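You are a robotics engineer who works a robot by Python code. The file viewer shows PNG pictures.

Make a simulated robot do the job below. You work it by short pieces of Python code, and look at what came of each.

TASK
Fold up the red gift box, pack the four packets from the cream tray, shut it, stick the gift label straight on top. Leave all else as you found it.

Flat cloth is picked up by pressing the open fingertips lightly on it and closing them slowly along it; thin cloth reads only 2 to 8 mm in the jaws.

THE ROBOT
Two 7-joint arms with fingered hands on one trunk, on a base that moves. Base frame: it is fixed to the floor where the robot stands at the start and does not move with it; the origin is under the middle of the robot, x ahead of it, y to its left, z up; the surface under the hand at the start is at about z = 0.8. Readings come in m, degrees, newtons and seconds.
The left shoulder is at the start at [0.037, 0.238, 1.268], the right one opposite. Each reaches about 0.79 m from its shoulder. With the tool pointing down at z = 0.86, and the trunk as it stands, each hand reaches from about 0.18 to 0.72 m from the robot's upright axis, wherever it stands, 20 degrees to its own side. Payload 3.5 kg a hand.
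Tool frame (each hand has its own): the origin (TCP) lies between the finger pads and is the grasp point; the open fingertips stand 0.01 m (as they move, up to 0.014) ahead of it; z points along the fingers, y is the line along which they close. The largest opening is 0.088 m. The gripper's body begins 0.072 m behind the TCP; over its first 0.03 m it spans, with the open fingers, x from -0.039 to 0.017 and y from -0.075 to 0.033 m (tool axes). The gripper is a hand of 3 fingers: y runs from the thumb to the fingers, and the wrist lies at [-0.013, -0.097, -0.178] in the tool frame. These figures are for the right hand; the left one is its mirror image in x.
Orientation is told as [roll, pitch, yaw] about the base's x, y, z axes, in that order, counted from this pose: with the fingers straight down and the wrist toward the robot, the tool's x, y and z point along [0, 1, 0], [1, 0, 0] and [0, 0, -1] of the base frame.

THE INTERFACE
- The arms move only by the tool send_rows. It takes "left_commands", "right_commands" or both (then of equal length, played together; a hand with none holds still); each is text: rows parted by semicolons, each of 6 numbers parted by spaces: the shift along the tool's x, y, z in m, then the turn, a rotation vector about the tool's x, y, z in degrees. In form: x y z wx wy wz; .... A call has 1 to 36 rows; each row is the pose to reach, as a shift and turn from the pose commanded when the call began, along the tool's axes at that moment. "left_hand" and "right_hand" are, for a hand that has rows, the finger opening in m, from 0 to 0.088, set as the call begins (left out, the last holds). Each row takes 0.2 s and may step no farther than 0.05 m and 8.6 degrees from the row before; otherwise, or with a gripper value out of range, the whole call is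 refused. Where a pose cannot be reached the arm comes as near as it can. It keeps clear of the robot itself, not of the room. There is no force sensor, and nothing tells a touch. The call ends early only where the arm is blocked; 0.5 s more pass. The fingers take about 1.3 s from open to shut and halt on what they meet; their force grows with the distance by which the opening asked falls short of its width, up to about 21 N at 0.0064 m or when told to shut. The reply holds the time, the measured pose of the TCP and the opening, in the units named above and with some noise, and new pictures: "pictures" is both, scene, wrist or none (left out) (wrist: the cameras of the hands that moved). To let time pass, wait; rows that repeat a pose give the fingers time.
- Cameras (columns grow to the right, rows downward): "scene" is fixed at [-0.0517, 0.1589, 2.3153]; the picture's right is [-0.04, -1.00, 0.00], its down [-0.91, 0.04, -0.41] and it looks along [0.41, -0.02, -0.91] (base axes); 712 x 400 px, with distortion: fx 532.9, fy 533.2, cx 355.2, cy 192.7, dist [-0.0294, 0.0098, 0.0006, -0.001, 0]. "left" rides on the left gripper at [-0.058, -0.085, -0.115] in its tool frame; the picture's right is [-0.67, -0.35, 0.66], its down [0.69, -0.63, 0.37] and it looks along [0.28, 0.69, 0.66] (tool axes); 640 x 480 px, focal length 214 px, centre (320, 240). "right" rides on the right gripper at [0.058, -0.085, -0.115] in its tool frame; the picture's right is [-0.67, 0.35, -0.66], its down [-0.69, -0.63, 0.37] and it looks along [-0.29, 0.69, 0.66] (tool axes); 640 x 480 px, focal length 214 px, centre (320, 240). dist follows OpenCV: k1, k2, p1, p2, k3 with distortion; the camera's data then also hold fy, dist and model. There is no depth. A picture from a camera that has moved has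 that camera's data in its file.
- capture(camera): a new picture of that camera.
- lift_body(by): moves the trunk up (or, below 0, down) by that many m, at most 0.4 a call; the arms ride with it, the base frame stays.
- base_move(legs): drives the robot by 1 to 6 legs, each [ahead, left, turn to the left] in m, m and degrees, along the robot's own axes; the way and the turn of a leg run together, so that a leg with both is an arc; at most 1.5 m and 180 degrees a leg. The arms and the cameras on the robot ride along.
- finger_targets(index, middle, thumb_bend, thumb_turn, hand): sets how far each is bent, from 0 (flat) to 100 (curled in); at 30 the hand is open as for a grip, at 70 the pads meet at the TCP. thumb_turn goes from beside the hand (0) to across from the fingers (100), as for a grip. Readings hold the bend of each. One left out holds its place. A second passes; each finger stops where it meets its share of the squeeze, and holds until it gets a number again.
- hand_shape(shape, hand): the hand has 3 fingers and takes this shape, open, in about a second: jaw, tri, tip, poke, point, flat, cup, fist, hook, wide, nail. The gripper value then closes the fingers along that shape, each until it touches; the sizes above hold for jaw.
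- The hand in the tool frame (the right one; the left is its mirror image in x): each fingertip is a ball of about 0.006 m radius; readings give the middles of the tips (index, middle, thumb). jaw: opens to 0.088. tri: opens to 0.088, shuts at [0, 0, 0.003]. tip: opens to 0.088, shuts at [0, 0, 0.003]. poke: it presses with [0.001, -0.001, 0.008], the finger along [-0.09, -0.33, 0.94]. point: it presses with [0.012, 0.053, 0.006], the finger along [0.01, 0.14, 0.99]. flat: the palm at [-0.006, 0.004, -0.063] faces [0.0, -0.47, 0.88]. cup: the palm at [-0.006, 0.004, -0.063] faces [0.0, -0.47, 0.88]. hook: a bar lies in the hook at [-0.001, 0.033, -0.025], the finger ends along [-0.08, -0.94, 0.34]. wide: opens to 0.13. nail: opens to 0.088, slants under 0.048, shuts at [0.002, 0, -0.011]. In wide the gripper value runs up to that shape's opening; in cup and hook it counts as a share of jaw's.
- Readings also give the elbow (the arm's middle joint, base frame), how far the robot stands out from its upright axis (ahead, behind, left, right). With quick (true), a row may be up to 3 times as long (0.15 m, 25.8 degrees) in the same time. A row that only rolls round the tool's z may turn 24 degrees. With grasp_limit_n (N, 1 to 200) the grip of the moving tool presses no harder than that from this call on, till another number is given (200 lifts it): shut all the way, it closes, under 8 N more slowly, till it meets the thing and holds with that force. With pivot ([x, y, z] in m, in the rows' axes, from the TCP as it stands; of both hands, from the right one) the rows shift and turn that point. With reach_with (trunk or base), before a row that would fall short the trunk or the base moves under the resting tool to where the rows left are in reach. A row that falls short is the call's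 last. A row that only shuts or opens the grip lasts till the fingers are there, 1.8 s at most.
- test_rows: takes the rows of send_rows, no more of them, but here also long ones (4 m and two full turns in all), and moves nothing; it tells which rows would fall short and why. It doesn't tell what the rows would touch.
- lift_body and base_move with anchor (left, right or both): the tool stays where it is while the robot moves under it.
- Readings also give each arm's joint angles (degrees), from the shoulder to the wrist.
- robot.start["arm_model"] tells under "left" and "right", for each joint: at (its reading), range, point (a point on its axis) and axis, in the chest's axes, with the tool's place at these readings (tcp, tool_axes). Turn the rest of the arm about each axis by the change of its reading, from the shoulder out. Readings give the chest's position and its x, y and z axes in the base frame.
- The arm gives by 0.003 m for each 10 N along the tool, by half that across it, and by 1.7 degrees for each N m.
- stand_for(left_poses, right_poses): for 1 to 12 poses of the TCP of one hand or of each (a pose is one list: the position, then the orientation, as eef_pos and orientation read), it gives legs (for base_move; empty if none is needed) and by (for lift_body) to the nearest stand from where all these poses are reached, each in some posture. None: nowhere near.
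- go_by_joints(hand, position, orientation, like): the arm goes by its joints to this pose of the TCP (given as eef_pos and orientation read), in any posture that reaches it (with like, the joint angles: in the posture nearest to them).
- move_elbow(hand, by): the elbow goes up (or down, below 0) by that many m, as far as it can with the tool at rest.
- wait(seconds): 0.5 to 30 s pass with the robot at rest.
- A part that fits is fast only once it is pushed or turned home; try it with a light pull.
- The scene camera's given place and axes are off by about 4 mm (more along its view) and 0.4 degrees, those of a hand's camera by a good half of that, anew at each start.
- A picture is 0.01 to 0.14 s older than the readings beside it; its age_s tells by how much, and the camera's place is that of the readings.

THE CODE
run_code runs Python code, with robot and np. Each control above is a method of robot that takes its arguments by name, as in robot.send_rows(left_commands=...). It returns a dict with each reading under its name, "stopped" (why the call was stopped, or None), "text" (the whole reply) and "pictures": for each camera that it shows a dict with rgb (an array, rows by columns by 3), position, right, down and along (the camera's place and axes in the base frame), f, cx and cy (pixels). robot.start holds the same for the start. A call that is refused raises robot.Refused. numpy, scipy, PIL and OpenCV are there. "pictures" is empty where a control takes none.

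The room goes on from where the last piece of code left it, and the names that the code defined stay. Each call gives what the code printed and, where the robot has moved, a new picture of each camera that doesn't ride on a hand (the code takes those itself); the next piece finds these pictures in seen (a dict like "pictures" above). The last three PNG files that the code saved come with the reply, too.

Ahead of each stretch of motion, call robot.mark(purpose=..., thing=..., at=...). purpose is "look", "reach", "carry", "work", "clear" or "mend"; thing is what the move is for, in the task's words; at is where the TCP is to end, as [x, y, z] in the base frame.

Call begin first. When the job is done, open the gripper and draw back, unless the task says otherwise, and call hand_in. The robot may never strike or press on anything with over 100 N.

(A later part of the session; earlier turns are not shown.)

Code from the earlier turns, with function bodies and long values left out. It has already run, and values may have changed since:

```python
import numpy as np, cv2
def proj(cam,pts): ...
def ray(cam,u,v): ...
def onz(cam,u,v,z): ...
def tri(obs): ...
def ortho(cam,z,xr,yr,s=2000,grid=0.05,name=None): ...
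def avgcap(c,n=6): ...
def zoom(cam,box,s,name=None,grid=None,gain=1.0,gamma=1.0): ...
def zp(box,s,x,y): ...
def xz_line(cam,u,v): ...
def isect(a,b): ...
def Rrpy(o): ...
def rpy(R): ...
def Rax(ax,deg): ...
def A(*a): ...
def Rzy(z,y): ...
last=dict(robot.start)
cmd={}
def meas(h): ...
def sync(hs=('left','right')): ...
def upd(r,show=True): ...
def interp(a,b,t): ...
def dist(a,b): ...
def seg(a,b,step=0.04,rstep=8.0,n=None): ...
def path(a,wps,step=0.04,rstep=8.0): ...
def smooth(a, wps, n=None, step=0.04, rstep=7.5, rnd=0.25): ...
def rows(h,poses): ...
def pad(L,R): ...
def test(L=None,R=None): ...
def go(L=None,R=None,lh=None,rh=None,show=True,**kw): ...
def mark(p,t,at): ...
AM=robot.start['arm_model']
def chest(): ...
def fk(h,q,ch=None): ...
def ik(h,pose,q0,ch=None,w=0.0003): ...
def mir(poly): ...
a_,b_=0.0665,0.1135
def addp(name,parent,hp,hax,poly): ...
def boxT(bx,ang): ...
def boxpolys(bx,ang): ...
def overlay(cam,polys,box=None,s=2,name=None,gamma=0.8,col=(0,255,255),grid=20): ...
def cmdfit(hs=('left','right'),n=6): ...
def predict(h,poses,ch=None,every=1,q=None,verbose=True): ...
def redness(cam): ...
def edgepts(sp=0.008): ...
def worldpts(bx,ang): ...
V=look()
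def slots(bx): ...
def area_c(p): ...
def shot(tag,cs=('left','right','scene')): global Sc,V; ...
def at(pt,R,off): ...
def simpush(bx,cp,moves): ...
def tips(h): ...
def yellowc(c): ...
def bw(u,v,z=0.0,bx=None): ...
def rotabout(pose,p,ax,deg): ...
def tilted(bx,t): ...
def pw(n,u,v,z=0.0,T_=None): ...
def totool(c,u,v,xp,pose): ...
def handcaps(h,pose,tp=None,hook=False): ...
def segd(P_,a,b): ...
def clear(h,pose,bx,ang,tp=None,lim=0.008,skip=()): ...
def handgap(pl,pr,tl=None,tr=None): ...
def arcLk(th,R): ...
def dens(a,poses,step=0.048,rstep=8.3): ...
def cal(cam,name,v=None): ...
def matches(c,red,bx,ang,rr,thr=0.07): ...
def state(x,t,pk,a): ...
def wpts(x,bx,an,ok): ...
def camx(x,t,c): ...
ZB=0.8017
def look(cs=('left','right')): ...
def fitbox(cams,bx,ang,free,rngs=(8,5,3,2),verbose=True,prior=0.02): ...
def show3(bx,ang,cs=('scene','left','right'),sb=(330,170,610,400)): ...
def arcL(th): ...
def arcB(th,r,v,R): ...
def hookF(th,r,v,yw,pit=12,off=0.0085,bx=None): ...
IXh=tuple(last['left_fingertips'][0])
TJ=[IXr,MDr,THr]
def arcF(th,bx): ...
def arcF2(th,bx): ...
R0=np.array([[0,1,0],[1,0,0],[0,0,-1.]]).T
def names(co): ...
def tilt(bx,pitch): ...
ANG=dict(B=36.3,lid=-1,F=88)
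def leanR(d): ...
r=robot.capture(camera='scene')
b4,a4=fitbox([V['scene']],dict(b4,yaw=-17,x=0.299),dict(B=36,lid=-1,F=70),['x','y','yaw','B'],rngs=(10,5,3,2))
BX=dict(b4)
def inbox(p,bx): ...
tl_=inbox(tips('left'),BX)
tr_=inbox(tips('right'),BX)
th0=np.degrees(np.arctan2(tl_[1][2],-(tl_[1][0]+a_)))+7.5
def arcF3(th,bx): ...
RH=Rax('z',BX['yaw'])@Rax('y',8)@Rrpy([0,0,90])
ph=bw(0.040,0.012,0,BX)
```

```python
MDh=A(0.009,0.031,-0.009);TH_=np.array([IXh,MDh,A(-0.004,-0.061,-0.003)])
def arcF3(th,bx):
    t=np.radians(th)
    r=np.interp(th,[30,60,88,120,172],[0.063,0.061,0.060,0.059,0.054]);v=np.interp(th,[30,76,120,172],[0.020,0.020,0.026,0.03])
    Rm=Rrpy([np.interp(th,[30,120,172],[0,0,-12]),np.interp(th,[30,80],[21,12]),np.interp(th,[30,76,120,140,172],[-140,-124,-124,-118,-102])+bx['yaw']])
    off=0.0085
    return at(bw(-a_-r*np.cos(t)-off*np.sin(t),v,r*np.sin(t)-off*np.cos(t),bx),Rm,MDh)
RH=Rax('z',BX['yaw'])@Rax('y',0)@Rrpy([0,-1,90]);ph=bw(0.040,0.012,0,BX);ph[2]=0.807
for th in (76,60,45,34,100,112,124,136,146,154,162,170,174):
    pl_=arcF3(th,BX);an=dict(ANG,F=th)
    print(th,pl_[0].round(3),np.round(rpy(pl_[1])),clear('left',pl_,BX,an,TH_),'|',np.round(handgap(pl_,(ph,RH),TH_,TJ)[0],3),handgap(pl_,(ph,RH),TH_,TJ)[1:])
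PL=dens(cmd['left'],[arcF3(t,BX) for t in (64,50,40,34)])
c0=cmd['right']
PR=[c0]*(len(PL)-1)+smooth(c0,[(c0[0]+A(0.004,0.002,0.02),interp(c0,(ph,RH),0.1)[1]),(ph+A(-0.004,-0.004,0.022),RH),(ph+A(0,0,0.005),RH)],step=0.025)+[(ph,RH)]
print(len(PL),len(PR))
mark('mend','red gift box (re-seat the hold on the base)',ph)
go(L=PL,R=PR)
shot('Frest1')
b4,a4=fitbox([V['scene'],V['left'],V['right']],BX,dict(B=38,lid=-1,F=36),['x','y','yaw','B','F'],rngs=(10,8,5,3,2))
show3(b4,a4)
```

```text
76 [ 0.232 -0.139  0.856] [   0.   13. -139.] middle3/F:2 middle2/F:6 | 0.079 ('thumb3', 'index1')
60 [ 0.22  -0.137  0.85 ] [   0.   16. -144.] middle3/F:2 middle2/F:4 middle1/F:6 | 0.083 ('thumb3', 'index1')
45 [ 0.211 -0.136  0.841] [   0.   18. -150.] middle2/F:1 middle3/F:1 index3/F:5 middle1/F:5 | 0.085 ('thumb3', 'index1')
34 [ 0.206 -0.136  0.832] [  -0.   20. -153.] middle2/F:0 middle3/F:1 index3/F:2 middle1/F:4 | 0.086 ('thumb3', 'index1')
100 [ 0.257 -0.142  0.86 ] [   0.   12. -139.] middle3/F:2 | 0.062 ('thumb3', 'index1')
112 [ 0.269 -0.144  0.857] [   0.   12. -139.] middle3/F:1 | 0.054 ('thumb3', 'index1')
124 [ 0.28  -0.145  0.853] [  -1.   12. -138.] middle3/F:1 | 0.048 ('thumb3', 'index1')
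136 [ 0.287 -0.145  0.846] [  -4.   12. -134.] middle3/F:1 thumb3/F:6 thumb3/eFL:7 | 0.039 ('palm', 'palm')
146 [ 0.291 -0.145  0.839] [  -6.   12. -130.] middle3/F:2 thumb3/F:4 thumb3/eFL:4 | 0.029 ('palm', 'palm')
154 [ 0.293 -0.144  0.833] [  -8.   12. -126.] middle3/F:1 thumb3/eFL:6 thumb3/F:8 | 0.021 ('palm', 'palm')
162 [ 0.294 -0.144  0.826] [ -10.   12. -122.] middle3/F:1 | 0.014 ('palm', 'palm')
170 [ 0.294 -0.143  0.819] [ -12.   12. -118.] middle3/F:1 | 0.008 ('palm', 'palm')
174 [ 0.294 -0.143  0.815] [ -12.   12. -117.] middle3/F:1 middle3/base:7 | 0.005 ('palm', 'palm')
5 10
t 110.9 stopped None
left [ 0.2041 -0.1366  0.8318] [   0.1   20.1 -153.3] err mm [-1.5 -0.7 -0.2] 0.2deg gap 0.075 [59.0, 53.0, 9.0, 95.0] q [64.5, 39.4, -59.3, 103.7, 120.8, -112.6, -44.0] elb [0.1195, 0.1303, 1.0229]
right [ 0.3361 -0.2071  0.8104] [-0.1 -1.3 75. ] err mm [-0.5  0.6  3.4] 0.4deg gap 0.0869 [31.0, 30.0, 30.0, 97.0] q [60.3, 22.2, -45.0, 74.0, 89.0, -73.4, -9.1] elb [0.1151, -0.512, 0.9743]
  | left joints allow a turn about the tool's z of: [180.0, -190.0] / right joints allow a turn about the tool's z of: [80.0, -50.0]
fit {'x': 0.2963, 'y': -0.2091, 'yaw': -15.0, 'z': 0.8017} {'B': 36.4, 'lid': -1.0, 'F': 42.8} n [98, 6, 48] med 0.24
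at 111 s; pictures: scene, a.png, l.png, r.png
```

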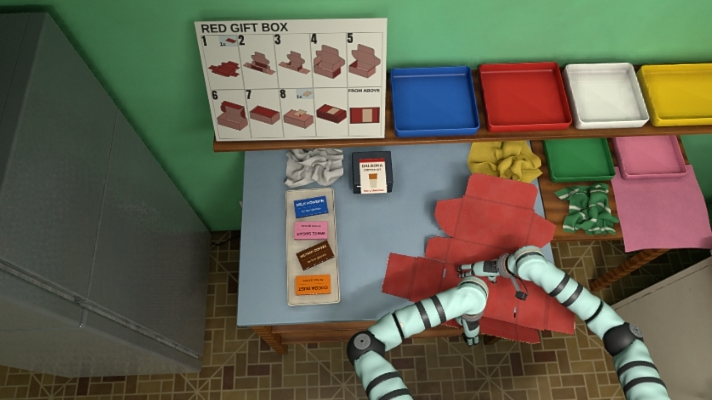

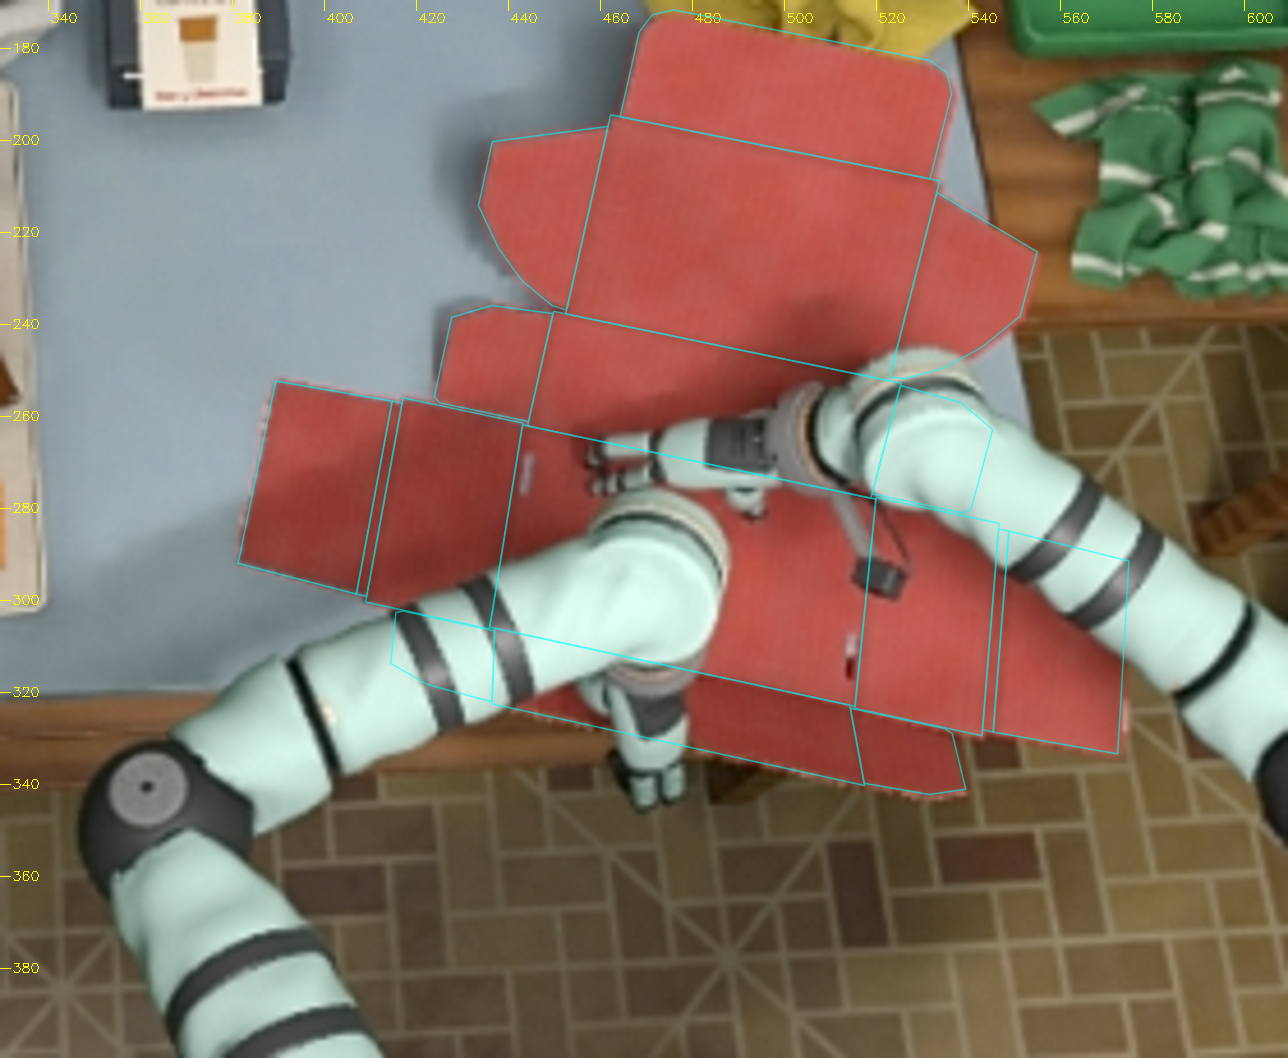

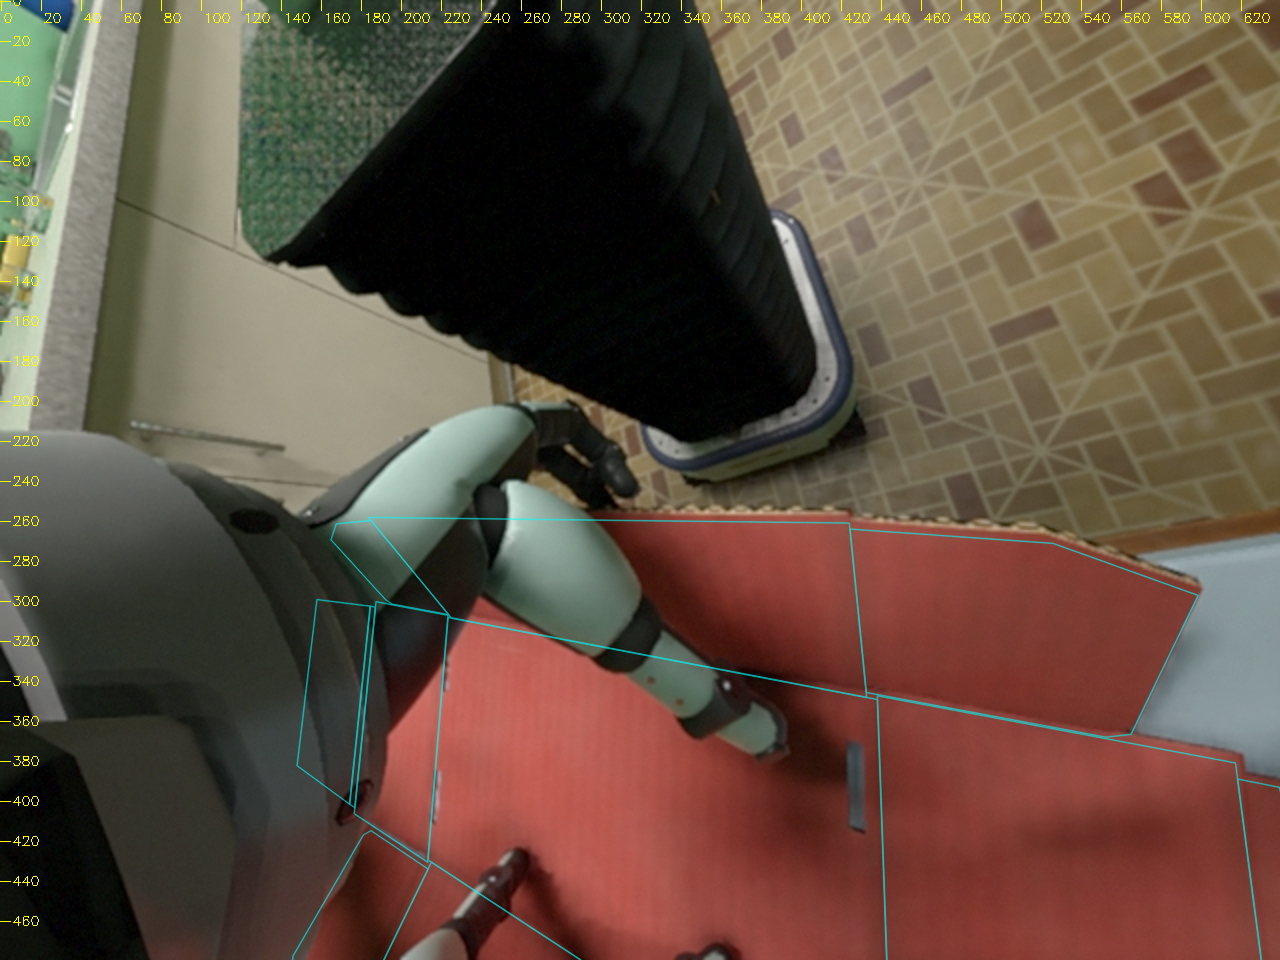

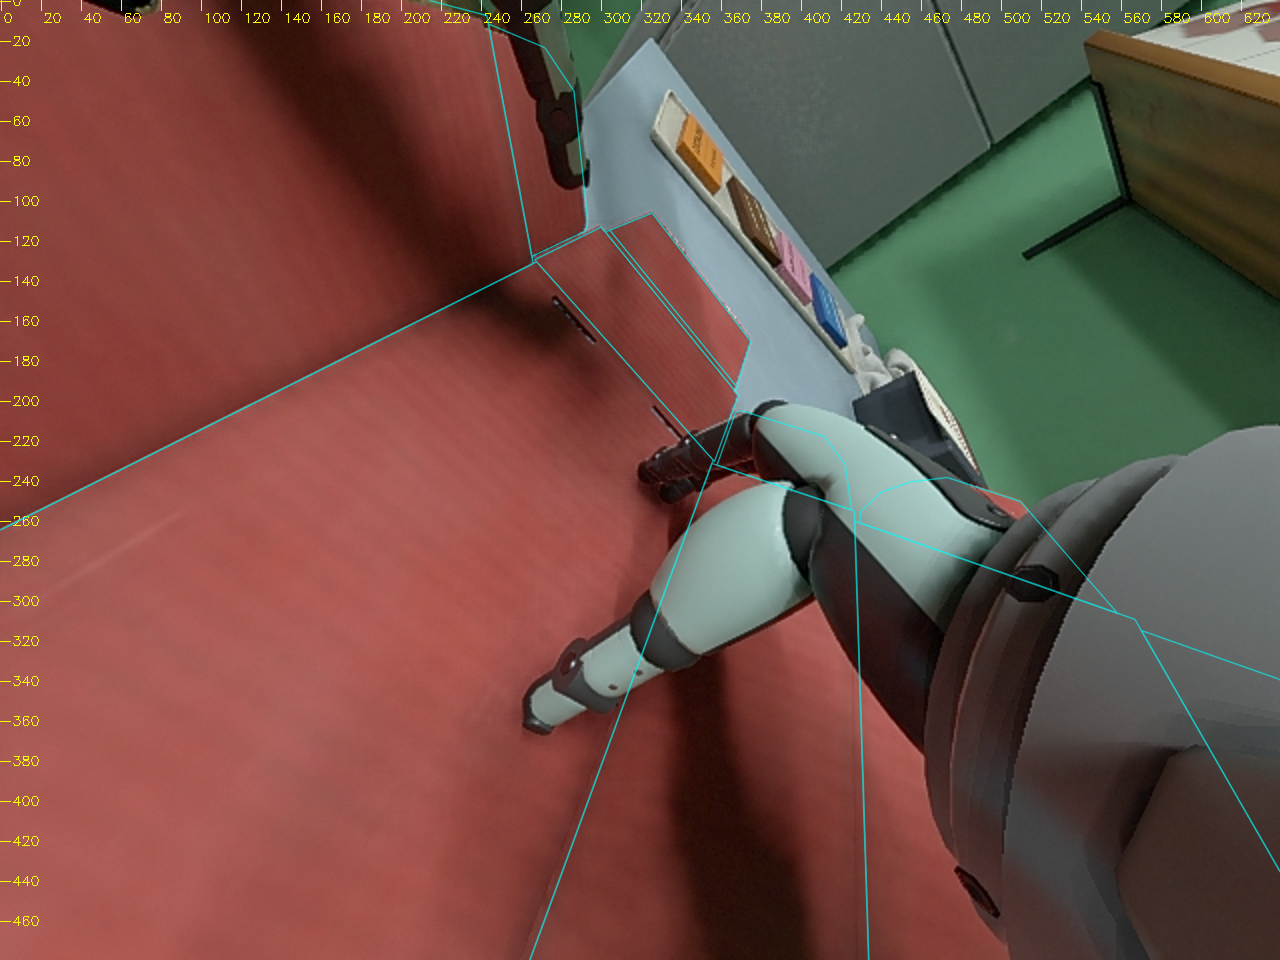

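```python
BX=dict(b4);ANG=dict(B=36.4,lid=-1,F=42)
def arcF3(th,bx,rl=10):
    t=np.radians(th)
    r=np.interp(th,[30,60,88,120,172],[0.063,0.061,0.060,0.059,0.055]);v=np.interp(th,[30,76,120,172],[0.020,0.020,0.024,0.026])
    Rm=Rrpy([np.interp(th,[30,120,172],[0,0,rl]),np.interp(th,[30,80],[21,12]),np.interp(th,[30,76,120,140,172],[-140,-126,-124,-120,-110])+bx['yaw']])
    off=0.0085
    return at(bw(-a_-r*np.cos(t)-off*np.sin(t),v,r*np.sin(t)-off*np.cos(t),bx),Rm,MDh)
ph2=(cmd['right'][0]+A(0,0,-0.0015),cmd['right'][1])
for th in (100,124,136,146,154,162,170,175):
    pl_=arcF3(th,BX);an=dict(ANG,F=th)
    print(th,pl_[0].round(3),np.round(rpy(pl_[1])),clear('left',pl_,BX,an,TH_),'|',np.round(handgap(pl_,ph2,TH_,TJ)[0],3),handgap(pl_,ph2,TH_,TJ)[1:])
PL=dens(cmd['left'],[arcF3(t,BX) for t in (48,65,83,101,119,136,151,164,172,175)])
print(test(L=PL)[:60]);o=predict('left',PL)
```

```text
100 [ 0.259 -0.143  0.86 ] [  -0.   12. -140.] middle3/F:1 | 0.06 ('thumb3', 'index1')
124 [ 0.281 -0.147  0.853] [   1.   12. -138.] middle3/F:1 | 0.046 ('thumb3', 'index1')
136 [ 0.29  -0.149  0.845] [   3.   12. -136.] middle3/F:1 thumb3/F:8 | 0.042 ('thumb3', 'index1')
146 [ 0.296 -0.149  0.838] [   5.   12. -133.] middle3/F:1 thumb3/F:4 thumb3/eFL:6 | 0.037 ('palm', 'palm')
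154 [ 0.299 -0.15   0.831] [   7.   12. -131.] middle3/F:2 thumb3/F:4 thumb3/eFL:5 | 0.033 ('palm', 'palm')
162 [ 0.301 -0.15   0.824] [   8.   12. -128.] middle3/F:1 thumb3/F:6 thumb3/eFL:6 | 0.029 ('palm', 'palm')
170 [ 0.303 -0.15   0.816] [  10.   12. -126.] middle3/F:1 index3/F:7 | 0.027 ('palm', 'palm')
175 [ 0.304 -0.15   0.811] [  10.   12. -125.] middle3/F:1 index3/F:5 middle3/base:6 | 0.026 ('palm', 'palm')
every row is in reach
left fingertips at the last pose, as n
left max err 0.0mm 0.0deg elbow z min 0.998 end [0.115 0.107 0.998] wrist z 1.005 1.054 q [ 61.  33. -49.  80. 112. -96. -52.]
at 111 s; pictures: scene
```

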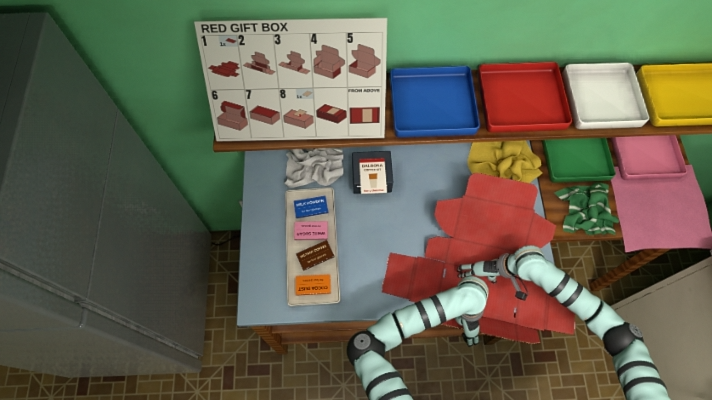

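```python
PL=dens(cmd['left'],[arcF3(t,BX) for t in (48,65,84,103,122,139,152,160)])
mark('work','red gift box (overbend the front wall)',PL[-1][0])
go(L=PL,R=[ph2])
shot('F160');V160=V
PL=dens(cmd['left'],[arcF3(t,BX) for t in (148,128,108,88,72,66)])
go(L=PL)
shot('Frest2')
b5,a5=fitbox([V160['scene']],BX,dict(B=37,lid=-1,F=158),['x','y','yaw','B'],rngs=(10,5,3,2))
b5,a5=fitbox([V160['scene'],V160['left'],V160['right']],b5,a5,['x','y','yaw','B','F'],rngs=(10,8,5,3,2))
overlay(V160['right'],boxpolys(b5,a5),None,2,'m.png',gamma=0.7)
b4,a4=fitbox([V['scene']],b5,dict(B=37,lid=-1,F=85),['x','y','yaw','B'],rngs=(10,5,3,2))
show3(b4,a4,cs=('scene','right'))
```

```text
t 113.0 stopped None
left [ 0.298  -0.151   0.8307] [   8.2   11.2 -129.6] err mm [-2.9 -1.1  5.3] 1.3deg gap 0.0757 [59.0, 55.0, 7.0, 96.0] q [64.4, 34.2, -50.2, 80.5, 117.9, -100.8, -52.0] elb [0.1228, 0.1062, 1.0136]
right [ 0.336  -0.207   0.8101] [-0.4 -1.6 75. ] err mm [-0.6  0.7  4.6] 0.8deg gap 0.082 [31.0, 28.0, 34.0, 98.0] q [60.2, 22.0, -44.9, 73.4, 88.7, -72.8, -9.8] elb [0.1138, -0.5066, 0.9729]
  | left joints allow a turn about the tool's z of: [80.0, -170.0] / right joints allow a turn about the tool's z of: [110.0, -50.0]
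t 114.7 stopped None
left [ 0.2268 -0.1375  0.8521] [   0.1   14.5 -144.1] err mm [ 0.1  0.4 -0.7] 0.1deg gap 0.0739 [59.0, 53.0, 16.0, 89.0] q [66.5, 39.4, -56.1, 96.7, 127.2, -111.6, -42.0] elb [0.1224, 0.1264, 1.0304]
right [ 0.3368 -0.2053  0.8115] [-0.2 -1.3 75.3] err mm [0.2 2.4 6. ] 0.4deg gap 0.0795 [31.0, 29.0, 38.0, 99.0] q [60.2, 22.1, -45.0, 73.8, 88.9, -73.1, -9.6] elb [0.1142, -0.5093, 0.9741]
  | left joints allow a turn about the tool's z of: [190.0, -190.0]
fit {'x': 0.3031, 'y': -0.2083, 'yaw': -15.0, 'z': 0.8017} {'B': 37.0, 'lid': -1.0, 'F': 158.0} n [127] med 0.20
fit {'x': 0.3032, 'y': -0.2082, 'yaw': -15.3, 'z': 0.8017} {'B': 36.2, 'lid': -1.0, 'F': 67.7} n [90, 3, 17] med 0.32
fit {'x': 0.3049, 'y': -0.2089, 'yaw': -14.6, 'z': 0.8017} {'B': 39.0, 'lid': -1.0, 'F': 85.0} n [96] med 0.21
at 115 s; pictures: scene, m.png, a.png, r.png
```

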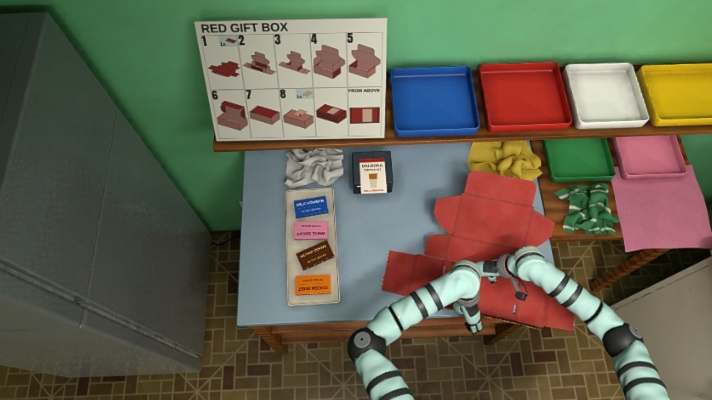

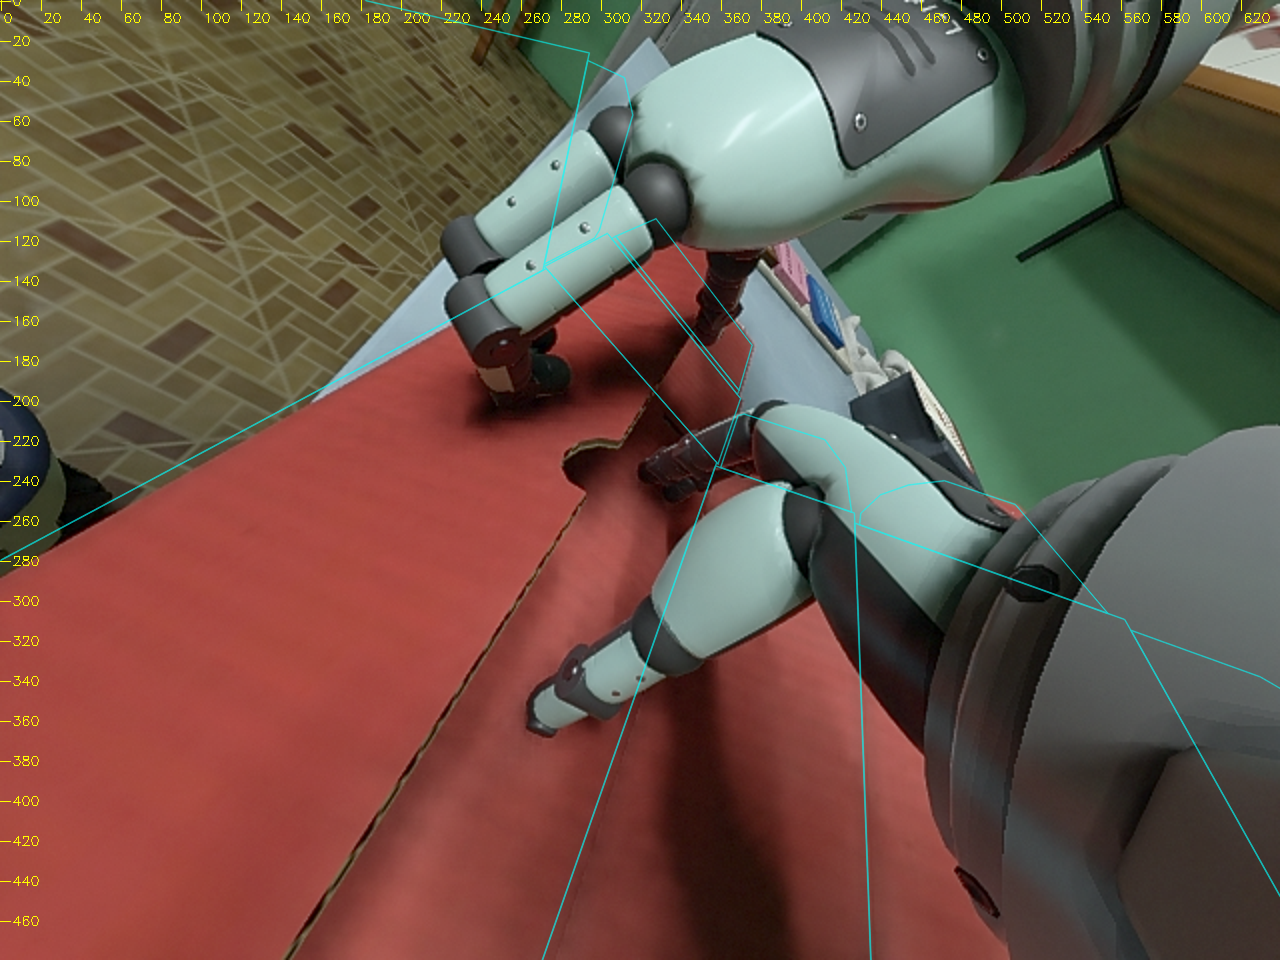

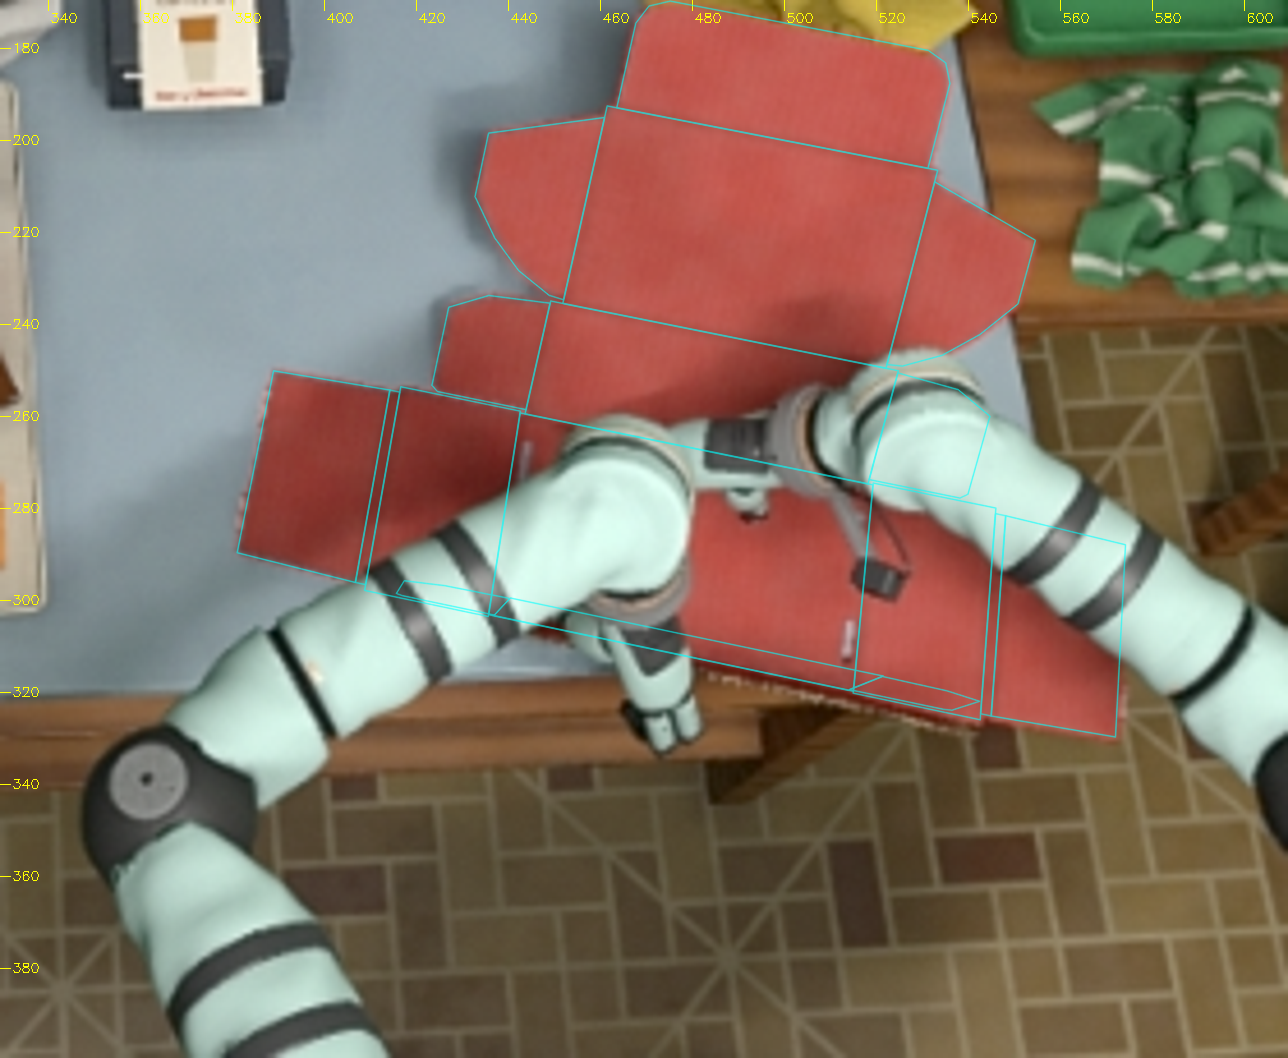

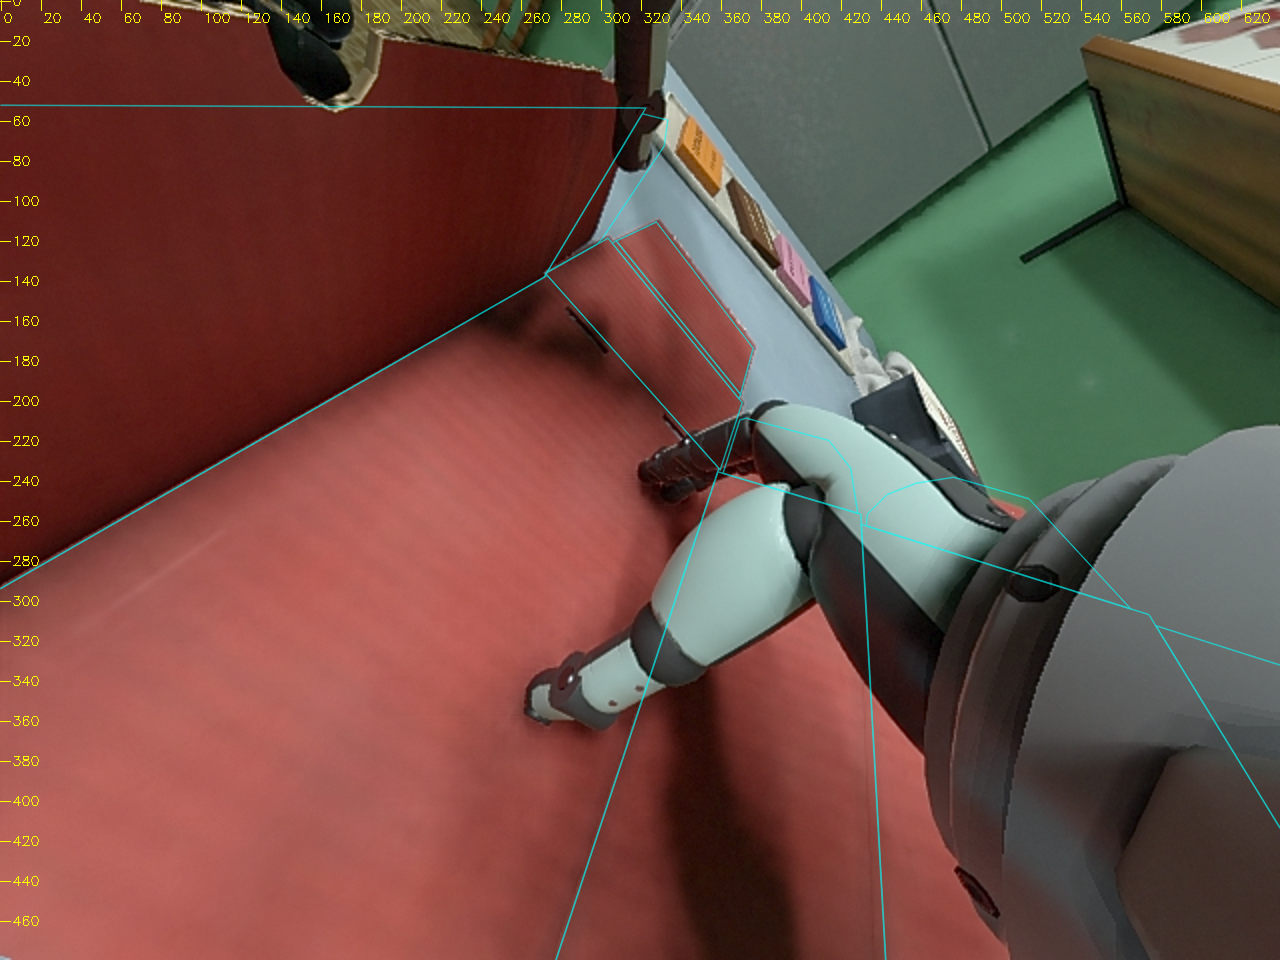

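```python
def angle_from_px(cam,px,bx,ang,panel,pt_fn,rng_):
    best=[]
    for a in rng_:
        T_=boxT(bx,dict(ang,**{panel:a}))
        P_=np.array([T_[panel][0]@q+T_[panel][1] for q in pt_fn]);uv=proj(cam,P_)
        d=np.mean([np.min(np.linalg.norm(uv-np.array(p_),axis=1)) for p_ in px]);best.append((d,a))
    return min(best)
edgeF=[A(-0.145,v,0) for v in np.linspace(-0.11,0.11,600)]
print(angle_from_px(V160['right'],[(145,478),(215,372),(330,187)],b5,a5,'F',edgeF,np.arange(120,175,0.5)))
print(angle_from_px(V['right'],[(100,5),(200,19),(295,34)],b4,a4,'F',edgeF,np.arange(40,100,0.5)))
BX=dict(b4);print(inbox(tips('left'),BX).round(4))
for t_ in inbox(tips('left'),BX)[:2]: print(np.degrees(np.arctan2(t_[2],-(t_[0]+a_)))+np.degrees(0.0075/np.hypot(t_[2],t_[0]+a_)))
zoom(V['left'],(200,160,640,420),2.8,'l.png',20,gamma=0.7)
```

```text
(np.float64(1.5150146004008664), np.float64(152.0))
(np.float64(0.6808121280946029), np.float64(73.0))
[[-0.1169  0.0291  0.0564]
 [-0.1066  0.0191  0.051 ]
 [-0.0665  0.1008  0.0683]]
53.86674237537988
58.42846534471708
at 115 s; pictures: l.png
```

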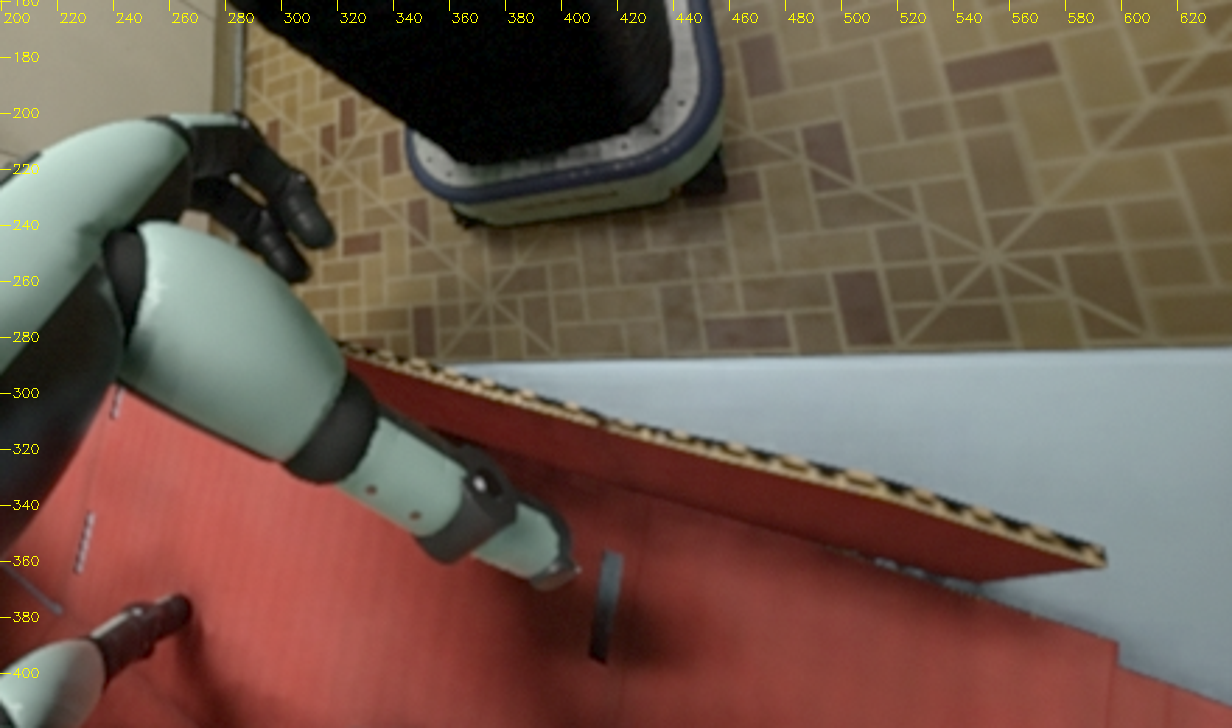

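```python
ANG=dict(B=37.5,lid=-1,F=73)
def standbox(foot,yaw,gam):
    # box whose front crease centre lies at foot (x,y), rear raised by gam
    Rb=Rax('z',yaw)@Rax('y',-gam);c=A(foot[0],foot[1],ZB)+Rb@A(a_,0,0)
    return dict(x=c[0],y=c[1],z=c[2],yaw=yaw,pitch=-gam)
def flap_pose(bx,th,r=0.172,v=-0.128,rho=25,piv=0,back=0,nrm=0):
    Rb,t=boxT(bx,{})['base'];tt=np.radians(th);e=A(np.cos(tt),0,np.sin(tt));n=A(-np.sin(tt),0,np.cos(tt))
    Rm=Rb@Rax('y',90-th)@Rax('x',rho)@Rax('y',-piv)@R0
    return (t+Rb@(A(a_,v,0)+r*e+nrm*n)-back*Rm[:,2],Rm)
def delta(th,r): return np.degrees(np.arctan2(r*np.sin(np.radians(th)),2*a_+r*np.cos(np.radians(th))))
foot0=bw(-a_,0,0,BX)[:2];foot1=A(0.275,-0.21)
def planB(rho,r=0.172):
    S=[]
    for s in (0,0.25,0.5,0.75,1):
        S.append((standbox(foot0+(foot1-foot0)*s**2,BX['yaw']*(1-s**1.5),56*s),37.5+8*s,25*(1-s)+5*s))
    for th in (60,80,100,115,130,140,150):
        S.append((standbox(foot1,0,max(0,82-delta(th,r))),th,np.interp(th,[45,150],[5,-10])))
    return [(b,th,flap_pose(b,th,r,-0.128,rho,pv)) for b,th,pv in S]
TS=np.array([[0.005,0.007,0.003],[-0.009,0.007,0.003],[0,-0.008,0.003]])
for dx in (0,0.06):
  for rho in (25,40):
    ch=(chest()[0]+A(dx,0,0),chest()[1]);S=planB(rho);q=A(*last['right_joint angles']);print('dx',dx,'rho',rho)
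    for b,th,p in S:
        q,e,pts=ik('right',p,q,ch);print(' ',round(th),round(-b['pitch']),p[0].round(3),rpy(p[1]).round(0),'err',np.round(e,3),'elb',pts[3].round(2),'wr',pts[5].round(2),q.round(0),clear('right',p,b,dict(B=th,F=73),TS,lim=0.003) if dx==0 else '')
print(AM['right']['range'])
```

```text
.352  1.025] [ 23.   7. -16.] err [0.    0.009] elb [ 0.13 -0.61  1.1 ] wr [ 0.31 -0.41  1.19] [ 75.  49. -43.  94.  87. -96. 107.] thumb3/dR:-1 index3/dR:0 middle2/dR:1 middle3/dR:1
  44 42 [ 0.36  -0.34   1.062] [25. -5. -9.] err [0.    0.008] elb [ 0.11 -0.64  1.1 ] wr [ 0.24 -0.41  1.21] [ 72.  55. -40. 111.  81. -94. 109.] index3/dR:0 thumb3/dR:0 middle3/dR:1 middle2/dR:2
  46 56 [ 0.315 -0.338  1.081] [ 26. -16.  -2.] err [0.   0.01] elb [ 0.08 -0.67  1.09] wr [ 0.18 -0.42  1.2 ] [ 66.  60. -35. 126.  73. -89. 106.] index3/dR:0 middle3/dR:0 thumb3/dR:0
  60 48 [ 0.312 -0.338  1.064] [ 25. -20.  -1.] err [0.    0.007] elb [ 0.07 -0.67  1.07] wr [ 0.17 -0.42  1.18] [ 60.  59. -35. 129.  64. -85. 105.] index3/dR:0 middle3/dR:0 thumb3/dR:0
  80 36 [ 0.308 -0.338  1.034] [ 25. -26.  -0.] err [0.    0.011] elb [ 0.06 -0.68  1.04] wr [ 0.15 -0.42  1.13] [ 53.  58. -36. 132.  50. -79. 103.] index3/dR:0 middle3/dR:0 thumb3/dR:0
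  100 23 [ 0.303 -0.338  0.998] [ 24. -31.   1.] err [0.    0.013] elb [ 0.03 -0.68  1.01] wr [ 0.14 -0.43  1.08] [ 45.  57. -38. 133.  34. -72. 100.] index3/dR:0 middle3/dR:0 thumb3/dR:0
  115 13 [ 0.298 -0.338  0.967] [ 24. -34.   3.] err [0.   0.01] elb [ 0.01 -0.68  0.99] wr [ 0.13 -0.43  1.05] [ 39.  55. -40. 132.  22. -66.  99.] index3/dR:0 middle3/dR:0 thumb3/dR:1
  130 2 [ 0.294 -0.338  0.934] [ 23. -35.   4.] err [0.    0.009] elb [-0.   -0.68  0.97] wr [ 0.13 -0.43  1.01] [ 34.  54. -42. 130.  12. -60.  99.] middle3/dR:-1 index3/dR:0 thumb3/dR:1
  140 0 [ 0.276 -0.338  0.912] [ 21. -42.   5.] err [0.    0.017] elb [-0.04 -0.68  0.95] wr [ 0.1  -0.43  0.97] [ 26.  51. -43. 130.  -7. -53. 100.] middle3/dR:-1 index3/dR:0 thumb3/dR:1
  150 0 [ 0.259 -0.338  0.888] [ 20. -51.   7.] err [0.    0.029] elb [-0.08 -0.67  0.92] wr [ 0.08 -0.43  0.92] [ 18.  48. -44. 126. -34. -45. 107.] index3/dR:-1 middle3/dR:-1 thumb3/eFR:-1 thumb3/dR:1
dx 0 rho 40
  38 0 [ 0.469 -0.384  0.906] [ 27.  31. -33.] err [0.    0.048] elb [ 0.15 -0.56  1.07] wr [ 0.42 -0.46  1.09] [ 75.  37. -45.  53.  95. -87.  99.] middle2/dR:-3 thumb3/dR:-2 middle3/dR:-1 index3/dR:1 index2/dR:2
  40 14 [ 0.44  -0.369  0.972] [ 33.  20. -26.] err [0.    0.015] elb [ 0.12 -0.61  1.08] wr [ 0.35 -0.45  1.14] [ 71.  46. -42.  80.  89. -86. 109.] thumb3/dR:-1 middle2/dR:0 index3/dR:1 middle3/dR:1
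  42 28 [ 0.403 -0.352  1.025] [ 38.   9. -19.] err [0.    0.009] elb [ 0.11 -0.64  1.08] wr [ 0.29 -0.44  1.17] [ 68.  52. -39.  98.  82. -84. 111.] thumb3/dR:-1 middle3/dR:0 index3/dR:1 middle2/dR:1
  44 42 [ 0.36  -0.34   1.062] [ 40.  -3. -12.] err [0.    0.008] elb [ 0.09 -0.66  1.08] wr [ 0.23 -0.44  1.18] [ 63.  57. -34. 113.  76. -79. 110.] index3/dR:0 middle3/dR:0 thumb3/dR:0 middle2/dR:2
  46 56 [ 0.315 -0.338  1.081] [ 41. -15.  -3.] err [0.    0.011] elb [ 0.05 -0.69  1.06] wr [ 0.18 -0.46  1.18] [ 55.  61. -28. 126.  68. -70. 102.] index3/dR:0 middle3/dR:0 thumb3/dR:0
  60 48 [ 0.312 -0.338  1.064] [ 41. -20.  -2.] err [0.    0.007] elb [ 0.04 -0.69  1.04] wr [ 0.17 -0.46  1.15] [ 49.  60. -27. 128.  60. -65.  98.] index3/dR:0 middle3/dR:0 thumb3/dR:0
  80 36 [ 0.308 -0.338  1.034] [ 40. -26.   0.] err [0.    0.011] elb [ 0.02 -0.69  1.01] wr [ 0.16 -0.46  1.11] [ 41.  58. -27. 129.  48. -57.  93.] index3/dR:0 middle3/dR:0 thumb3/dR:0
  100 23 [ 0.303 -0.338  0.998] [ 39. -31.   2.] err [0.    0.012] elb [-0.01 -0.69  0.98] wr [ 0.16 -0.46  1.06] [ 34.  55. -28. 128.  36. -47.  86.] index3/dR:0 middle3/dR:0 thumb3/dR:0
  115 13 [ 0.298 -0.338  0.967] [ 38. -34.   4.] err [0.    0.009] elb [-0.03 -0.68  0.96] wr [ 0.15 -0.47  1.02] [ 28.  52. -29. 127.  27. -40.  81.] index3/dR:0 middle3/dR:0 thumb3/dR:1
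  130 2 [ 0.294 -0.338  0.934] [ 36. -36.   6.] err [0.    0.008] elb [-0.04 -0.68  0.94] wr [ 0.15 -0.47  0.99] [ 24.  50. -30. 124.  20. -33.  77.] index3/dR:-1 middle3/dR:0 thumb3/dR:1
  140 0 [ 0.276 -0.338  0.912] [ 35. -43.   8.] err [0.    0.013] elb [-0.08 -0.67  0.91] wr [ 0.13 -0.47  0.95] [ 16.  45. -28. 123.   8. -23.  71.] index3/dR:-1 middle3/dR:0 thumb3/dR:1
  150 0 [ 0.259 -0.338  0.888] [ 31. -52.  10.] err [0.    0.018] elb [-0.13 -0.64  0.89] wr [ 0.11 -0.47  0.9 ] [  7.  38. -25. 119.  -5.  -8.  60.] index3/dR:-1 thumb3/eFR:-1 middle3/dR:0 thumb3/dR:1
dx 0.06 rho 25
  38 0 [ 0.469 -0.384  0.906] [ 17.  29. -26.] err [0.   0.05] elb [ 0.19 -0.59  1.08] wr [ 0.44 -0.44  1.1 ] [ 75.  45. -54.  71. 101. -93. 102.] 
  40 14 [ 0.44  -0.369  0.972] [ 21.  18. -22.] err [0.    0.011] elb [ 0.18 -0.63  1.11] wr [ 0.37 -0.42  1.16] [ 75.  53. -52.  93.  96. -94. 112.] 
  42 28 [ 0.403 -0.352  1.025] [ 23.   7. -16.] err [0.    0.008] elb [ 0.16 -0.65  1.13] wr [ 0.31 -0.41  1.19] [ 76.  59. -49. 110.  90. -94. 118.] 
  44 42 [ 0.36  -0.34   1.062] [25. -5. -9.] err [0.    0.007] elb [ 0.15 -0.67  1.14] wr [ 0.24 -0.41  1.21] [ 75.  64. -46. 125.  84. -94. 121.] 
  46 56 [ 0.315 -0.338  1.081] [ 26. -16.  -2.] err [0.   0.01] elb [ 0.12 -0.69  1.13] wr [ 0.18 -0.42  1.2 ] [ 70.  69. -40. 139.  75. -90. 120.] 
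  60 48 [ 0.312 -0.338  1.064] [ 25. -20.  -1.] err [0.    0.052] elb [ 0.12 -0.69  1.09] wr [ 0.17 -0.42  1.18] [ 61.  66. -36. 142.  66. -91. 117.] 
  80 36 [ 0.308 -0.338  1.034] [ 25. -26.  -0.] err [0.006 1.01 ] elb [ 0.08 -0.56  0.9 ] wr [ 0.16 -0.43  1.13] [  34.   23.  -10.  142.   57. -111.   82.] 
  100 23 [ 0.303 -0.338  0.998] [ 24. -31.   1.] err [0.009 0.893] elb [-0.   -0.46  0.84] wr [ 0.15 -0.43  1.08] [ 20.   0.  -4. 142.  42. -98.  47.] 
  115 13 [ 0.298 -0.338  0.967] [ 24. -34.   3.] err [0.002 0.196] elb [-0.06 -0.43  0.83] wr [ 0.14 -0.43  1.04] [ 10.  -6.  -5. 142.  37. -85.  31.] 
  130 2 [ 0.294 -0.338  0.934] [ 23. -35.   4.] err [0.    0.013] elb [-0.1  -0.45  0.83] wr [ 0.13 -0.43  1.01] [  2.  -3.  -7. 140.  35. -72.  24.] 
  140 0 [ 0.276 -0.338  0.912] [ 21. -42.   5.] err [0.   0.02] elb [-0.15 -0.47  0.84] wr [ 0.1  -0.43  0.97] [ -7.   1. -12. 138.  31. -50.  12.] 
  150 0 [ 0.259 -0.338  0.888] [ 20. -51.   7.] err [0.    0.023] elb [-0.19 -0.51  0.85] wr [ 0.08 -0.43  0.92] [-14.   9. -17. 134.  27. -24.   1.] 
dx 0.06 rho 40
  38 0 [ 0.469 -0.384  0.906] [ 27.  31. -33.] err [0.    0.059] elb [ 0.18 -0.62  1.06] wr [ 0.42 -0.46  1.09] [ 68.  48. -48.  78.  96. -87. 113.] 
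  40 14 [ 0.44  -0.369  0.972] [ 33.  20. -26.] err [0.   0.01] elb [ 0.16 -0.65  1.08] wr [ 0.35 -0.45  1.14] [ 67.  55. -44.  98.  89. -86. 120.] 
  42 28 [ 0.403 -0.352  1.025] [ 38.   9. -19.] err [0.    0.007] elb [ 0.14 -0.67  1.09] wr [ 0.29 -0.44  1.17] [ 65.  60. -40. 114.  83. -85. 123.] 
  44 42 [ 0.36  -0.34   1.062] [ 40.  -3. -12.] err [0.    0.008] elb [ 0.12 -0.69  1.09] wr [ 0.23 -0.44  1.18] [ 62.  64. -35. 127.  76. -81. 121.] 
  46 56 [ 0.315 -0.338  1.081] [ 41. -15.  -3.] err [0.    0.013] elb [ 0.09 -0.71  1.09] wr [ 0.18 -0.46  1.18] [ 53.  69. -28. 139.  67. -72. 114.] 
  60 48 [ 0.312 -0.338  1.064] [ 41. -20.  -2.] err [0.    0.009] elb [ 0.08 -0.72  1.06] wr [ 0.17 -0.46  1.15] [ 47.  68. -27. 141.  57. -68. 111.] 
  80 36 [ 0.308 -0.338  1.034] [ 40. -26.   0.] err [0.    0.013] elb [ 0.06 -0.72  1.03] wr [ 0.16 -0.46  1.11] [ 38.  65. -28. 142.  42. -61. 105.] 
  100 23 [ 0.303 -0.338  0.998] [ 39. -31.   2.] err [0.    0.015] elb [ 0.03 -0.71  1.  ] wr [ 0.16 -0.46  1.06] [ 28.  62. -29. 141.  27. -52.  99.] 
  115 13 [ 0.298 -0.338  0.967] [ 38. -34.   4.] err [0.    0.011] elb [ 0.   -0.71  0.97] wr [ 0.15 -0.47  1.02] [ 22.  59. -31. 139.  16. -44.  95.] 
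  130 2 [ 0.294 -0.338  0.934] [ 36. -36.   6.] err [0.   0.01] elb [-0.02 -0.7   0.96] wr [ 0.15 -0.47  0.99] [ 17.  56. -32. 135.   7. -37.  91.] 
  140 0 [ 0.276 -0.338  0.912] [ 35. -43.   8.] err [0.    0.018] elb [-0.06 -0.69  0.93] wr [ 0.13 -0.47  0.95] [  8.  49. -30. 133.  -8. -26.  86.] 
  150 0 [ 0.259 -0.338  0.888] [ 31. -52.  10.] err [0.    0.027] elb [-0.12 -0.65  0.89] wr [ 0.11 -0.47  0.9 ] [ -3.  39. -26. 129. -24.  -8.  75.] 
[[-66.0, 170.0], [-23.0, 147.0], [-147.0, 147.0], [2.0, 144.0], [-164.0, 164.0], [-164.0, 164.0], [-172.0, 172.0]]
at 115 s; pictures: none, as the robot has not moved
```

```python
RHO=32
pin0=flap_pose(BX,37.5,0.170,-0.128,RHO,22)
pre0=flap_pose(BX,37.5,0.186,-0.200,RHO,22)
c0=cmd['right']
w1=(c0[0]+A(-0.005,-0.01,0.05),interp(c0,pre0,0.08)[1])
w2=(A(0.385,-0.40,0.935),interp(c0,pre0,0.6)[1])
w3=(pre0[0]+A(-0.02,-0.022,0.018),pre0[1])
PR=smooth(c0,[w1,w2,w3,pre0,pin0],step=0.04,rstep=8)
def jawtips(g): 
    y=g/2+0.006;z=np.interp(g,[0,0.04,0.088],[0.003,0.006,0.002]);return np.array([[0.005,y,z],[-0.009,y,z],[0,-y,z]])
l0=cmd['left']
Lpark=(A(0.27,0.07,0.93),Rrpy([0,8,-95]))
PL=smooth(l0,[(l0[0]+A(-0.008,0.01,0.05),l0[1]),Lpark])
print(len(PR),len(PL))
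PL2,PR2=pad(PL,PR)
for i,(p,q_) in enumerate(zip(PR2,PL2)):
    print(i,p[0].round(3),rpy(p[1]).round(0),clear('right',p,BX,ANG,jawtips(0.05),lim=0.01),'|',clear('left',q_,BX,ANG),'|',np.round(handgap(q_,p)[0],3))
print(test(L=PL,R=PR)[:300]);o=predict('right',PR);o=predict('left',PL)
```

```text
18 9
0 [ 0.335 -0.213  0.828] [ 2. -1. 71.]  |  | 0.095
1 [ 0.337 -0.23   0.852] [ 5. -0. 64.]  |  | 0.126
2 [ 0.342 -0.252  0.867] [ 8.  1. 57.]  |  | 0.162
3 [ 0.349 -0.275  0.879] [11.  2. 50.]  |  | 0.194
4 [ 0.355 -0.298  0.891] [13.  4. 43.]  |  | 0.23
5 [ 0.362 -0.322  0.901] [16.  6. 36.]  |  | 0.272
6 [ 0.37  -0.345  0.91 ] [18.  9. 29.]  |  | 0.317
7 [ 0.377 -0.366  0.918] [20. 11. 22.]  |  | 0.363
8 [ 0.385 -0.386  0.925] [21. 14. 15.]  |  | 0.396
9 [ 0.393 -0.405  0.93 ] [23. 17.  9.]  |  | 0.414
10 [ 0.402 -0.422  0.933] [23. 20.  2.]  |  | 0.428
11 [ 0.411 -0.437  0.934] [24. 23. -5.]  |  | 0.439
12 [ 0.421 -0.45   0.933] [ 24.  26. -12.]  |  | 0.449
13 [ 0.432 -0.462  0.932] [ 24.  29. -20.]  |  | 0.459
14 [ 0.447 -0.47   0.927] [ 23.  32. -27.]  |  | 0.468
15 [ 0.462 -0.44   0.913] [ 23.  33. -28.]  |  | 0.443
16 [ 0.466 -0.401  0.908] [ 23.  33. -28.]  |  | 0.409
17 [ 0.467 -0.384  0.905] [ 23.  33. -28.]  |  | 0.394
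every row is in reach
left fingertips at the last pose, as now bent (base frame): [[0.261, 0.041, 0.94], [0.276, 0.038, 0.934], [0.263, 0.13, 0.941]]
right fingertips at the last pose, as now bent (base frame): [[0.506, -0.397, 0.879], [0.498, -0.408, 0.873], [0.432, -0.364, 0.931]]
right max err 0.0mm 0.0deg elbow z min 0.982 end [ 0.157 -0.534  1.088] wrist z 1.004 1.117 q [ 80.  34. -49.  43. 101. -90.  88.]
left max err 0.0mm 0.0deg elbow z min 1.046 end [0.029 0.26  1.1  ] wrist z 1.071 1.12 q [ 56.  72. -41.  93. 139. -99. -35.]
at 117 s; pictures: scene
```

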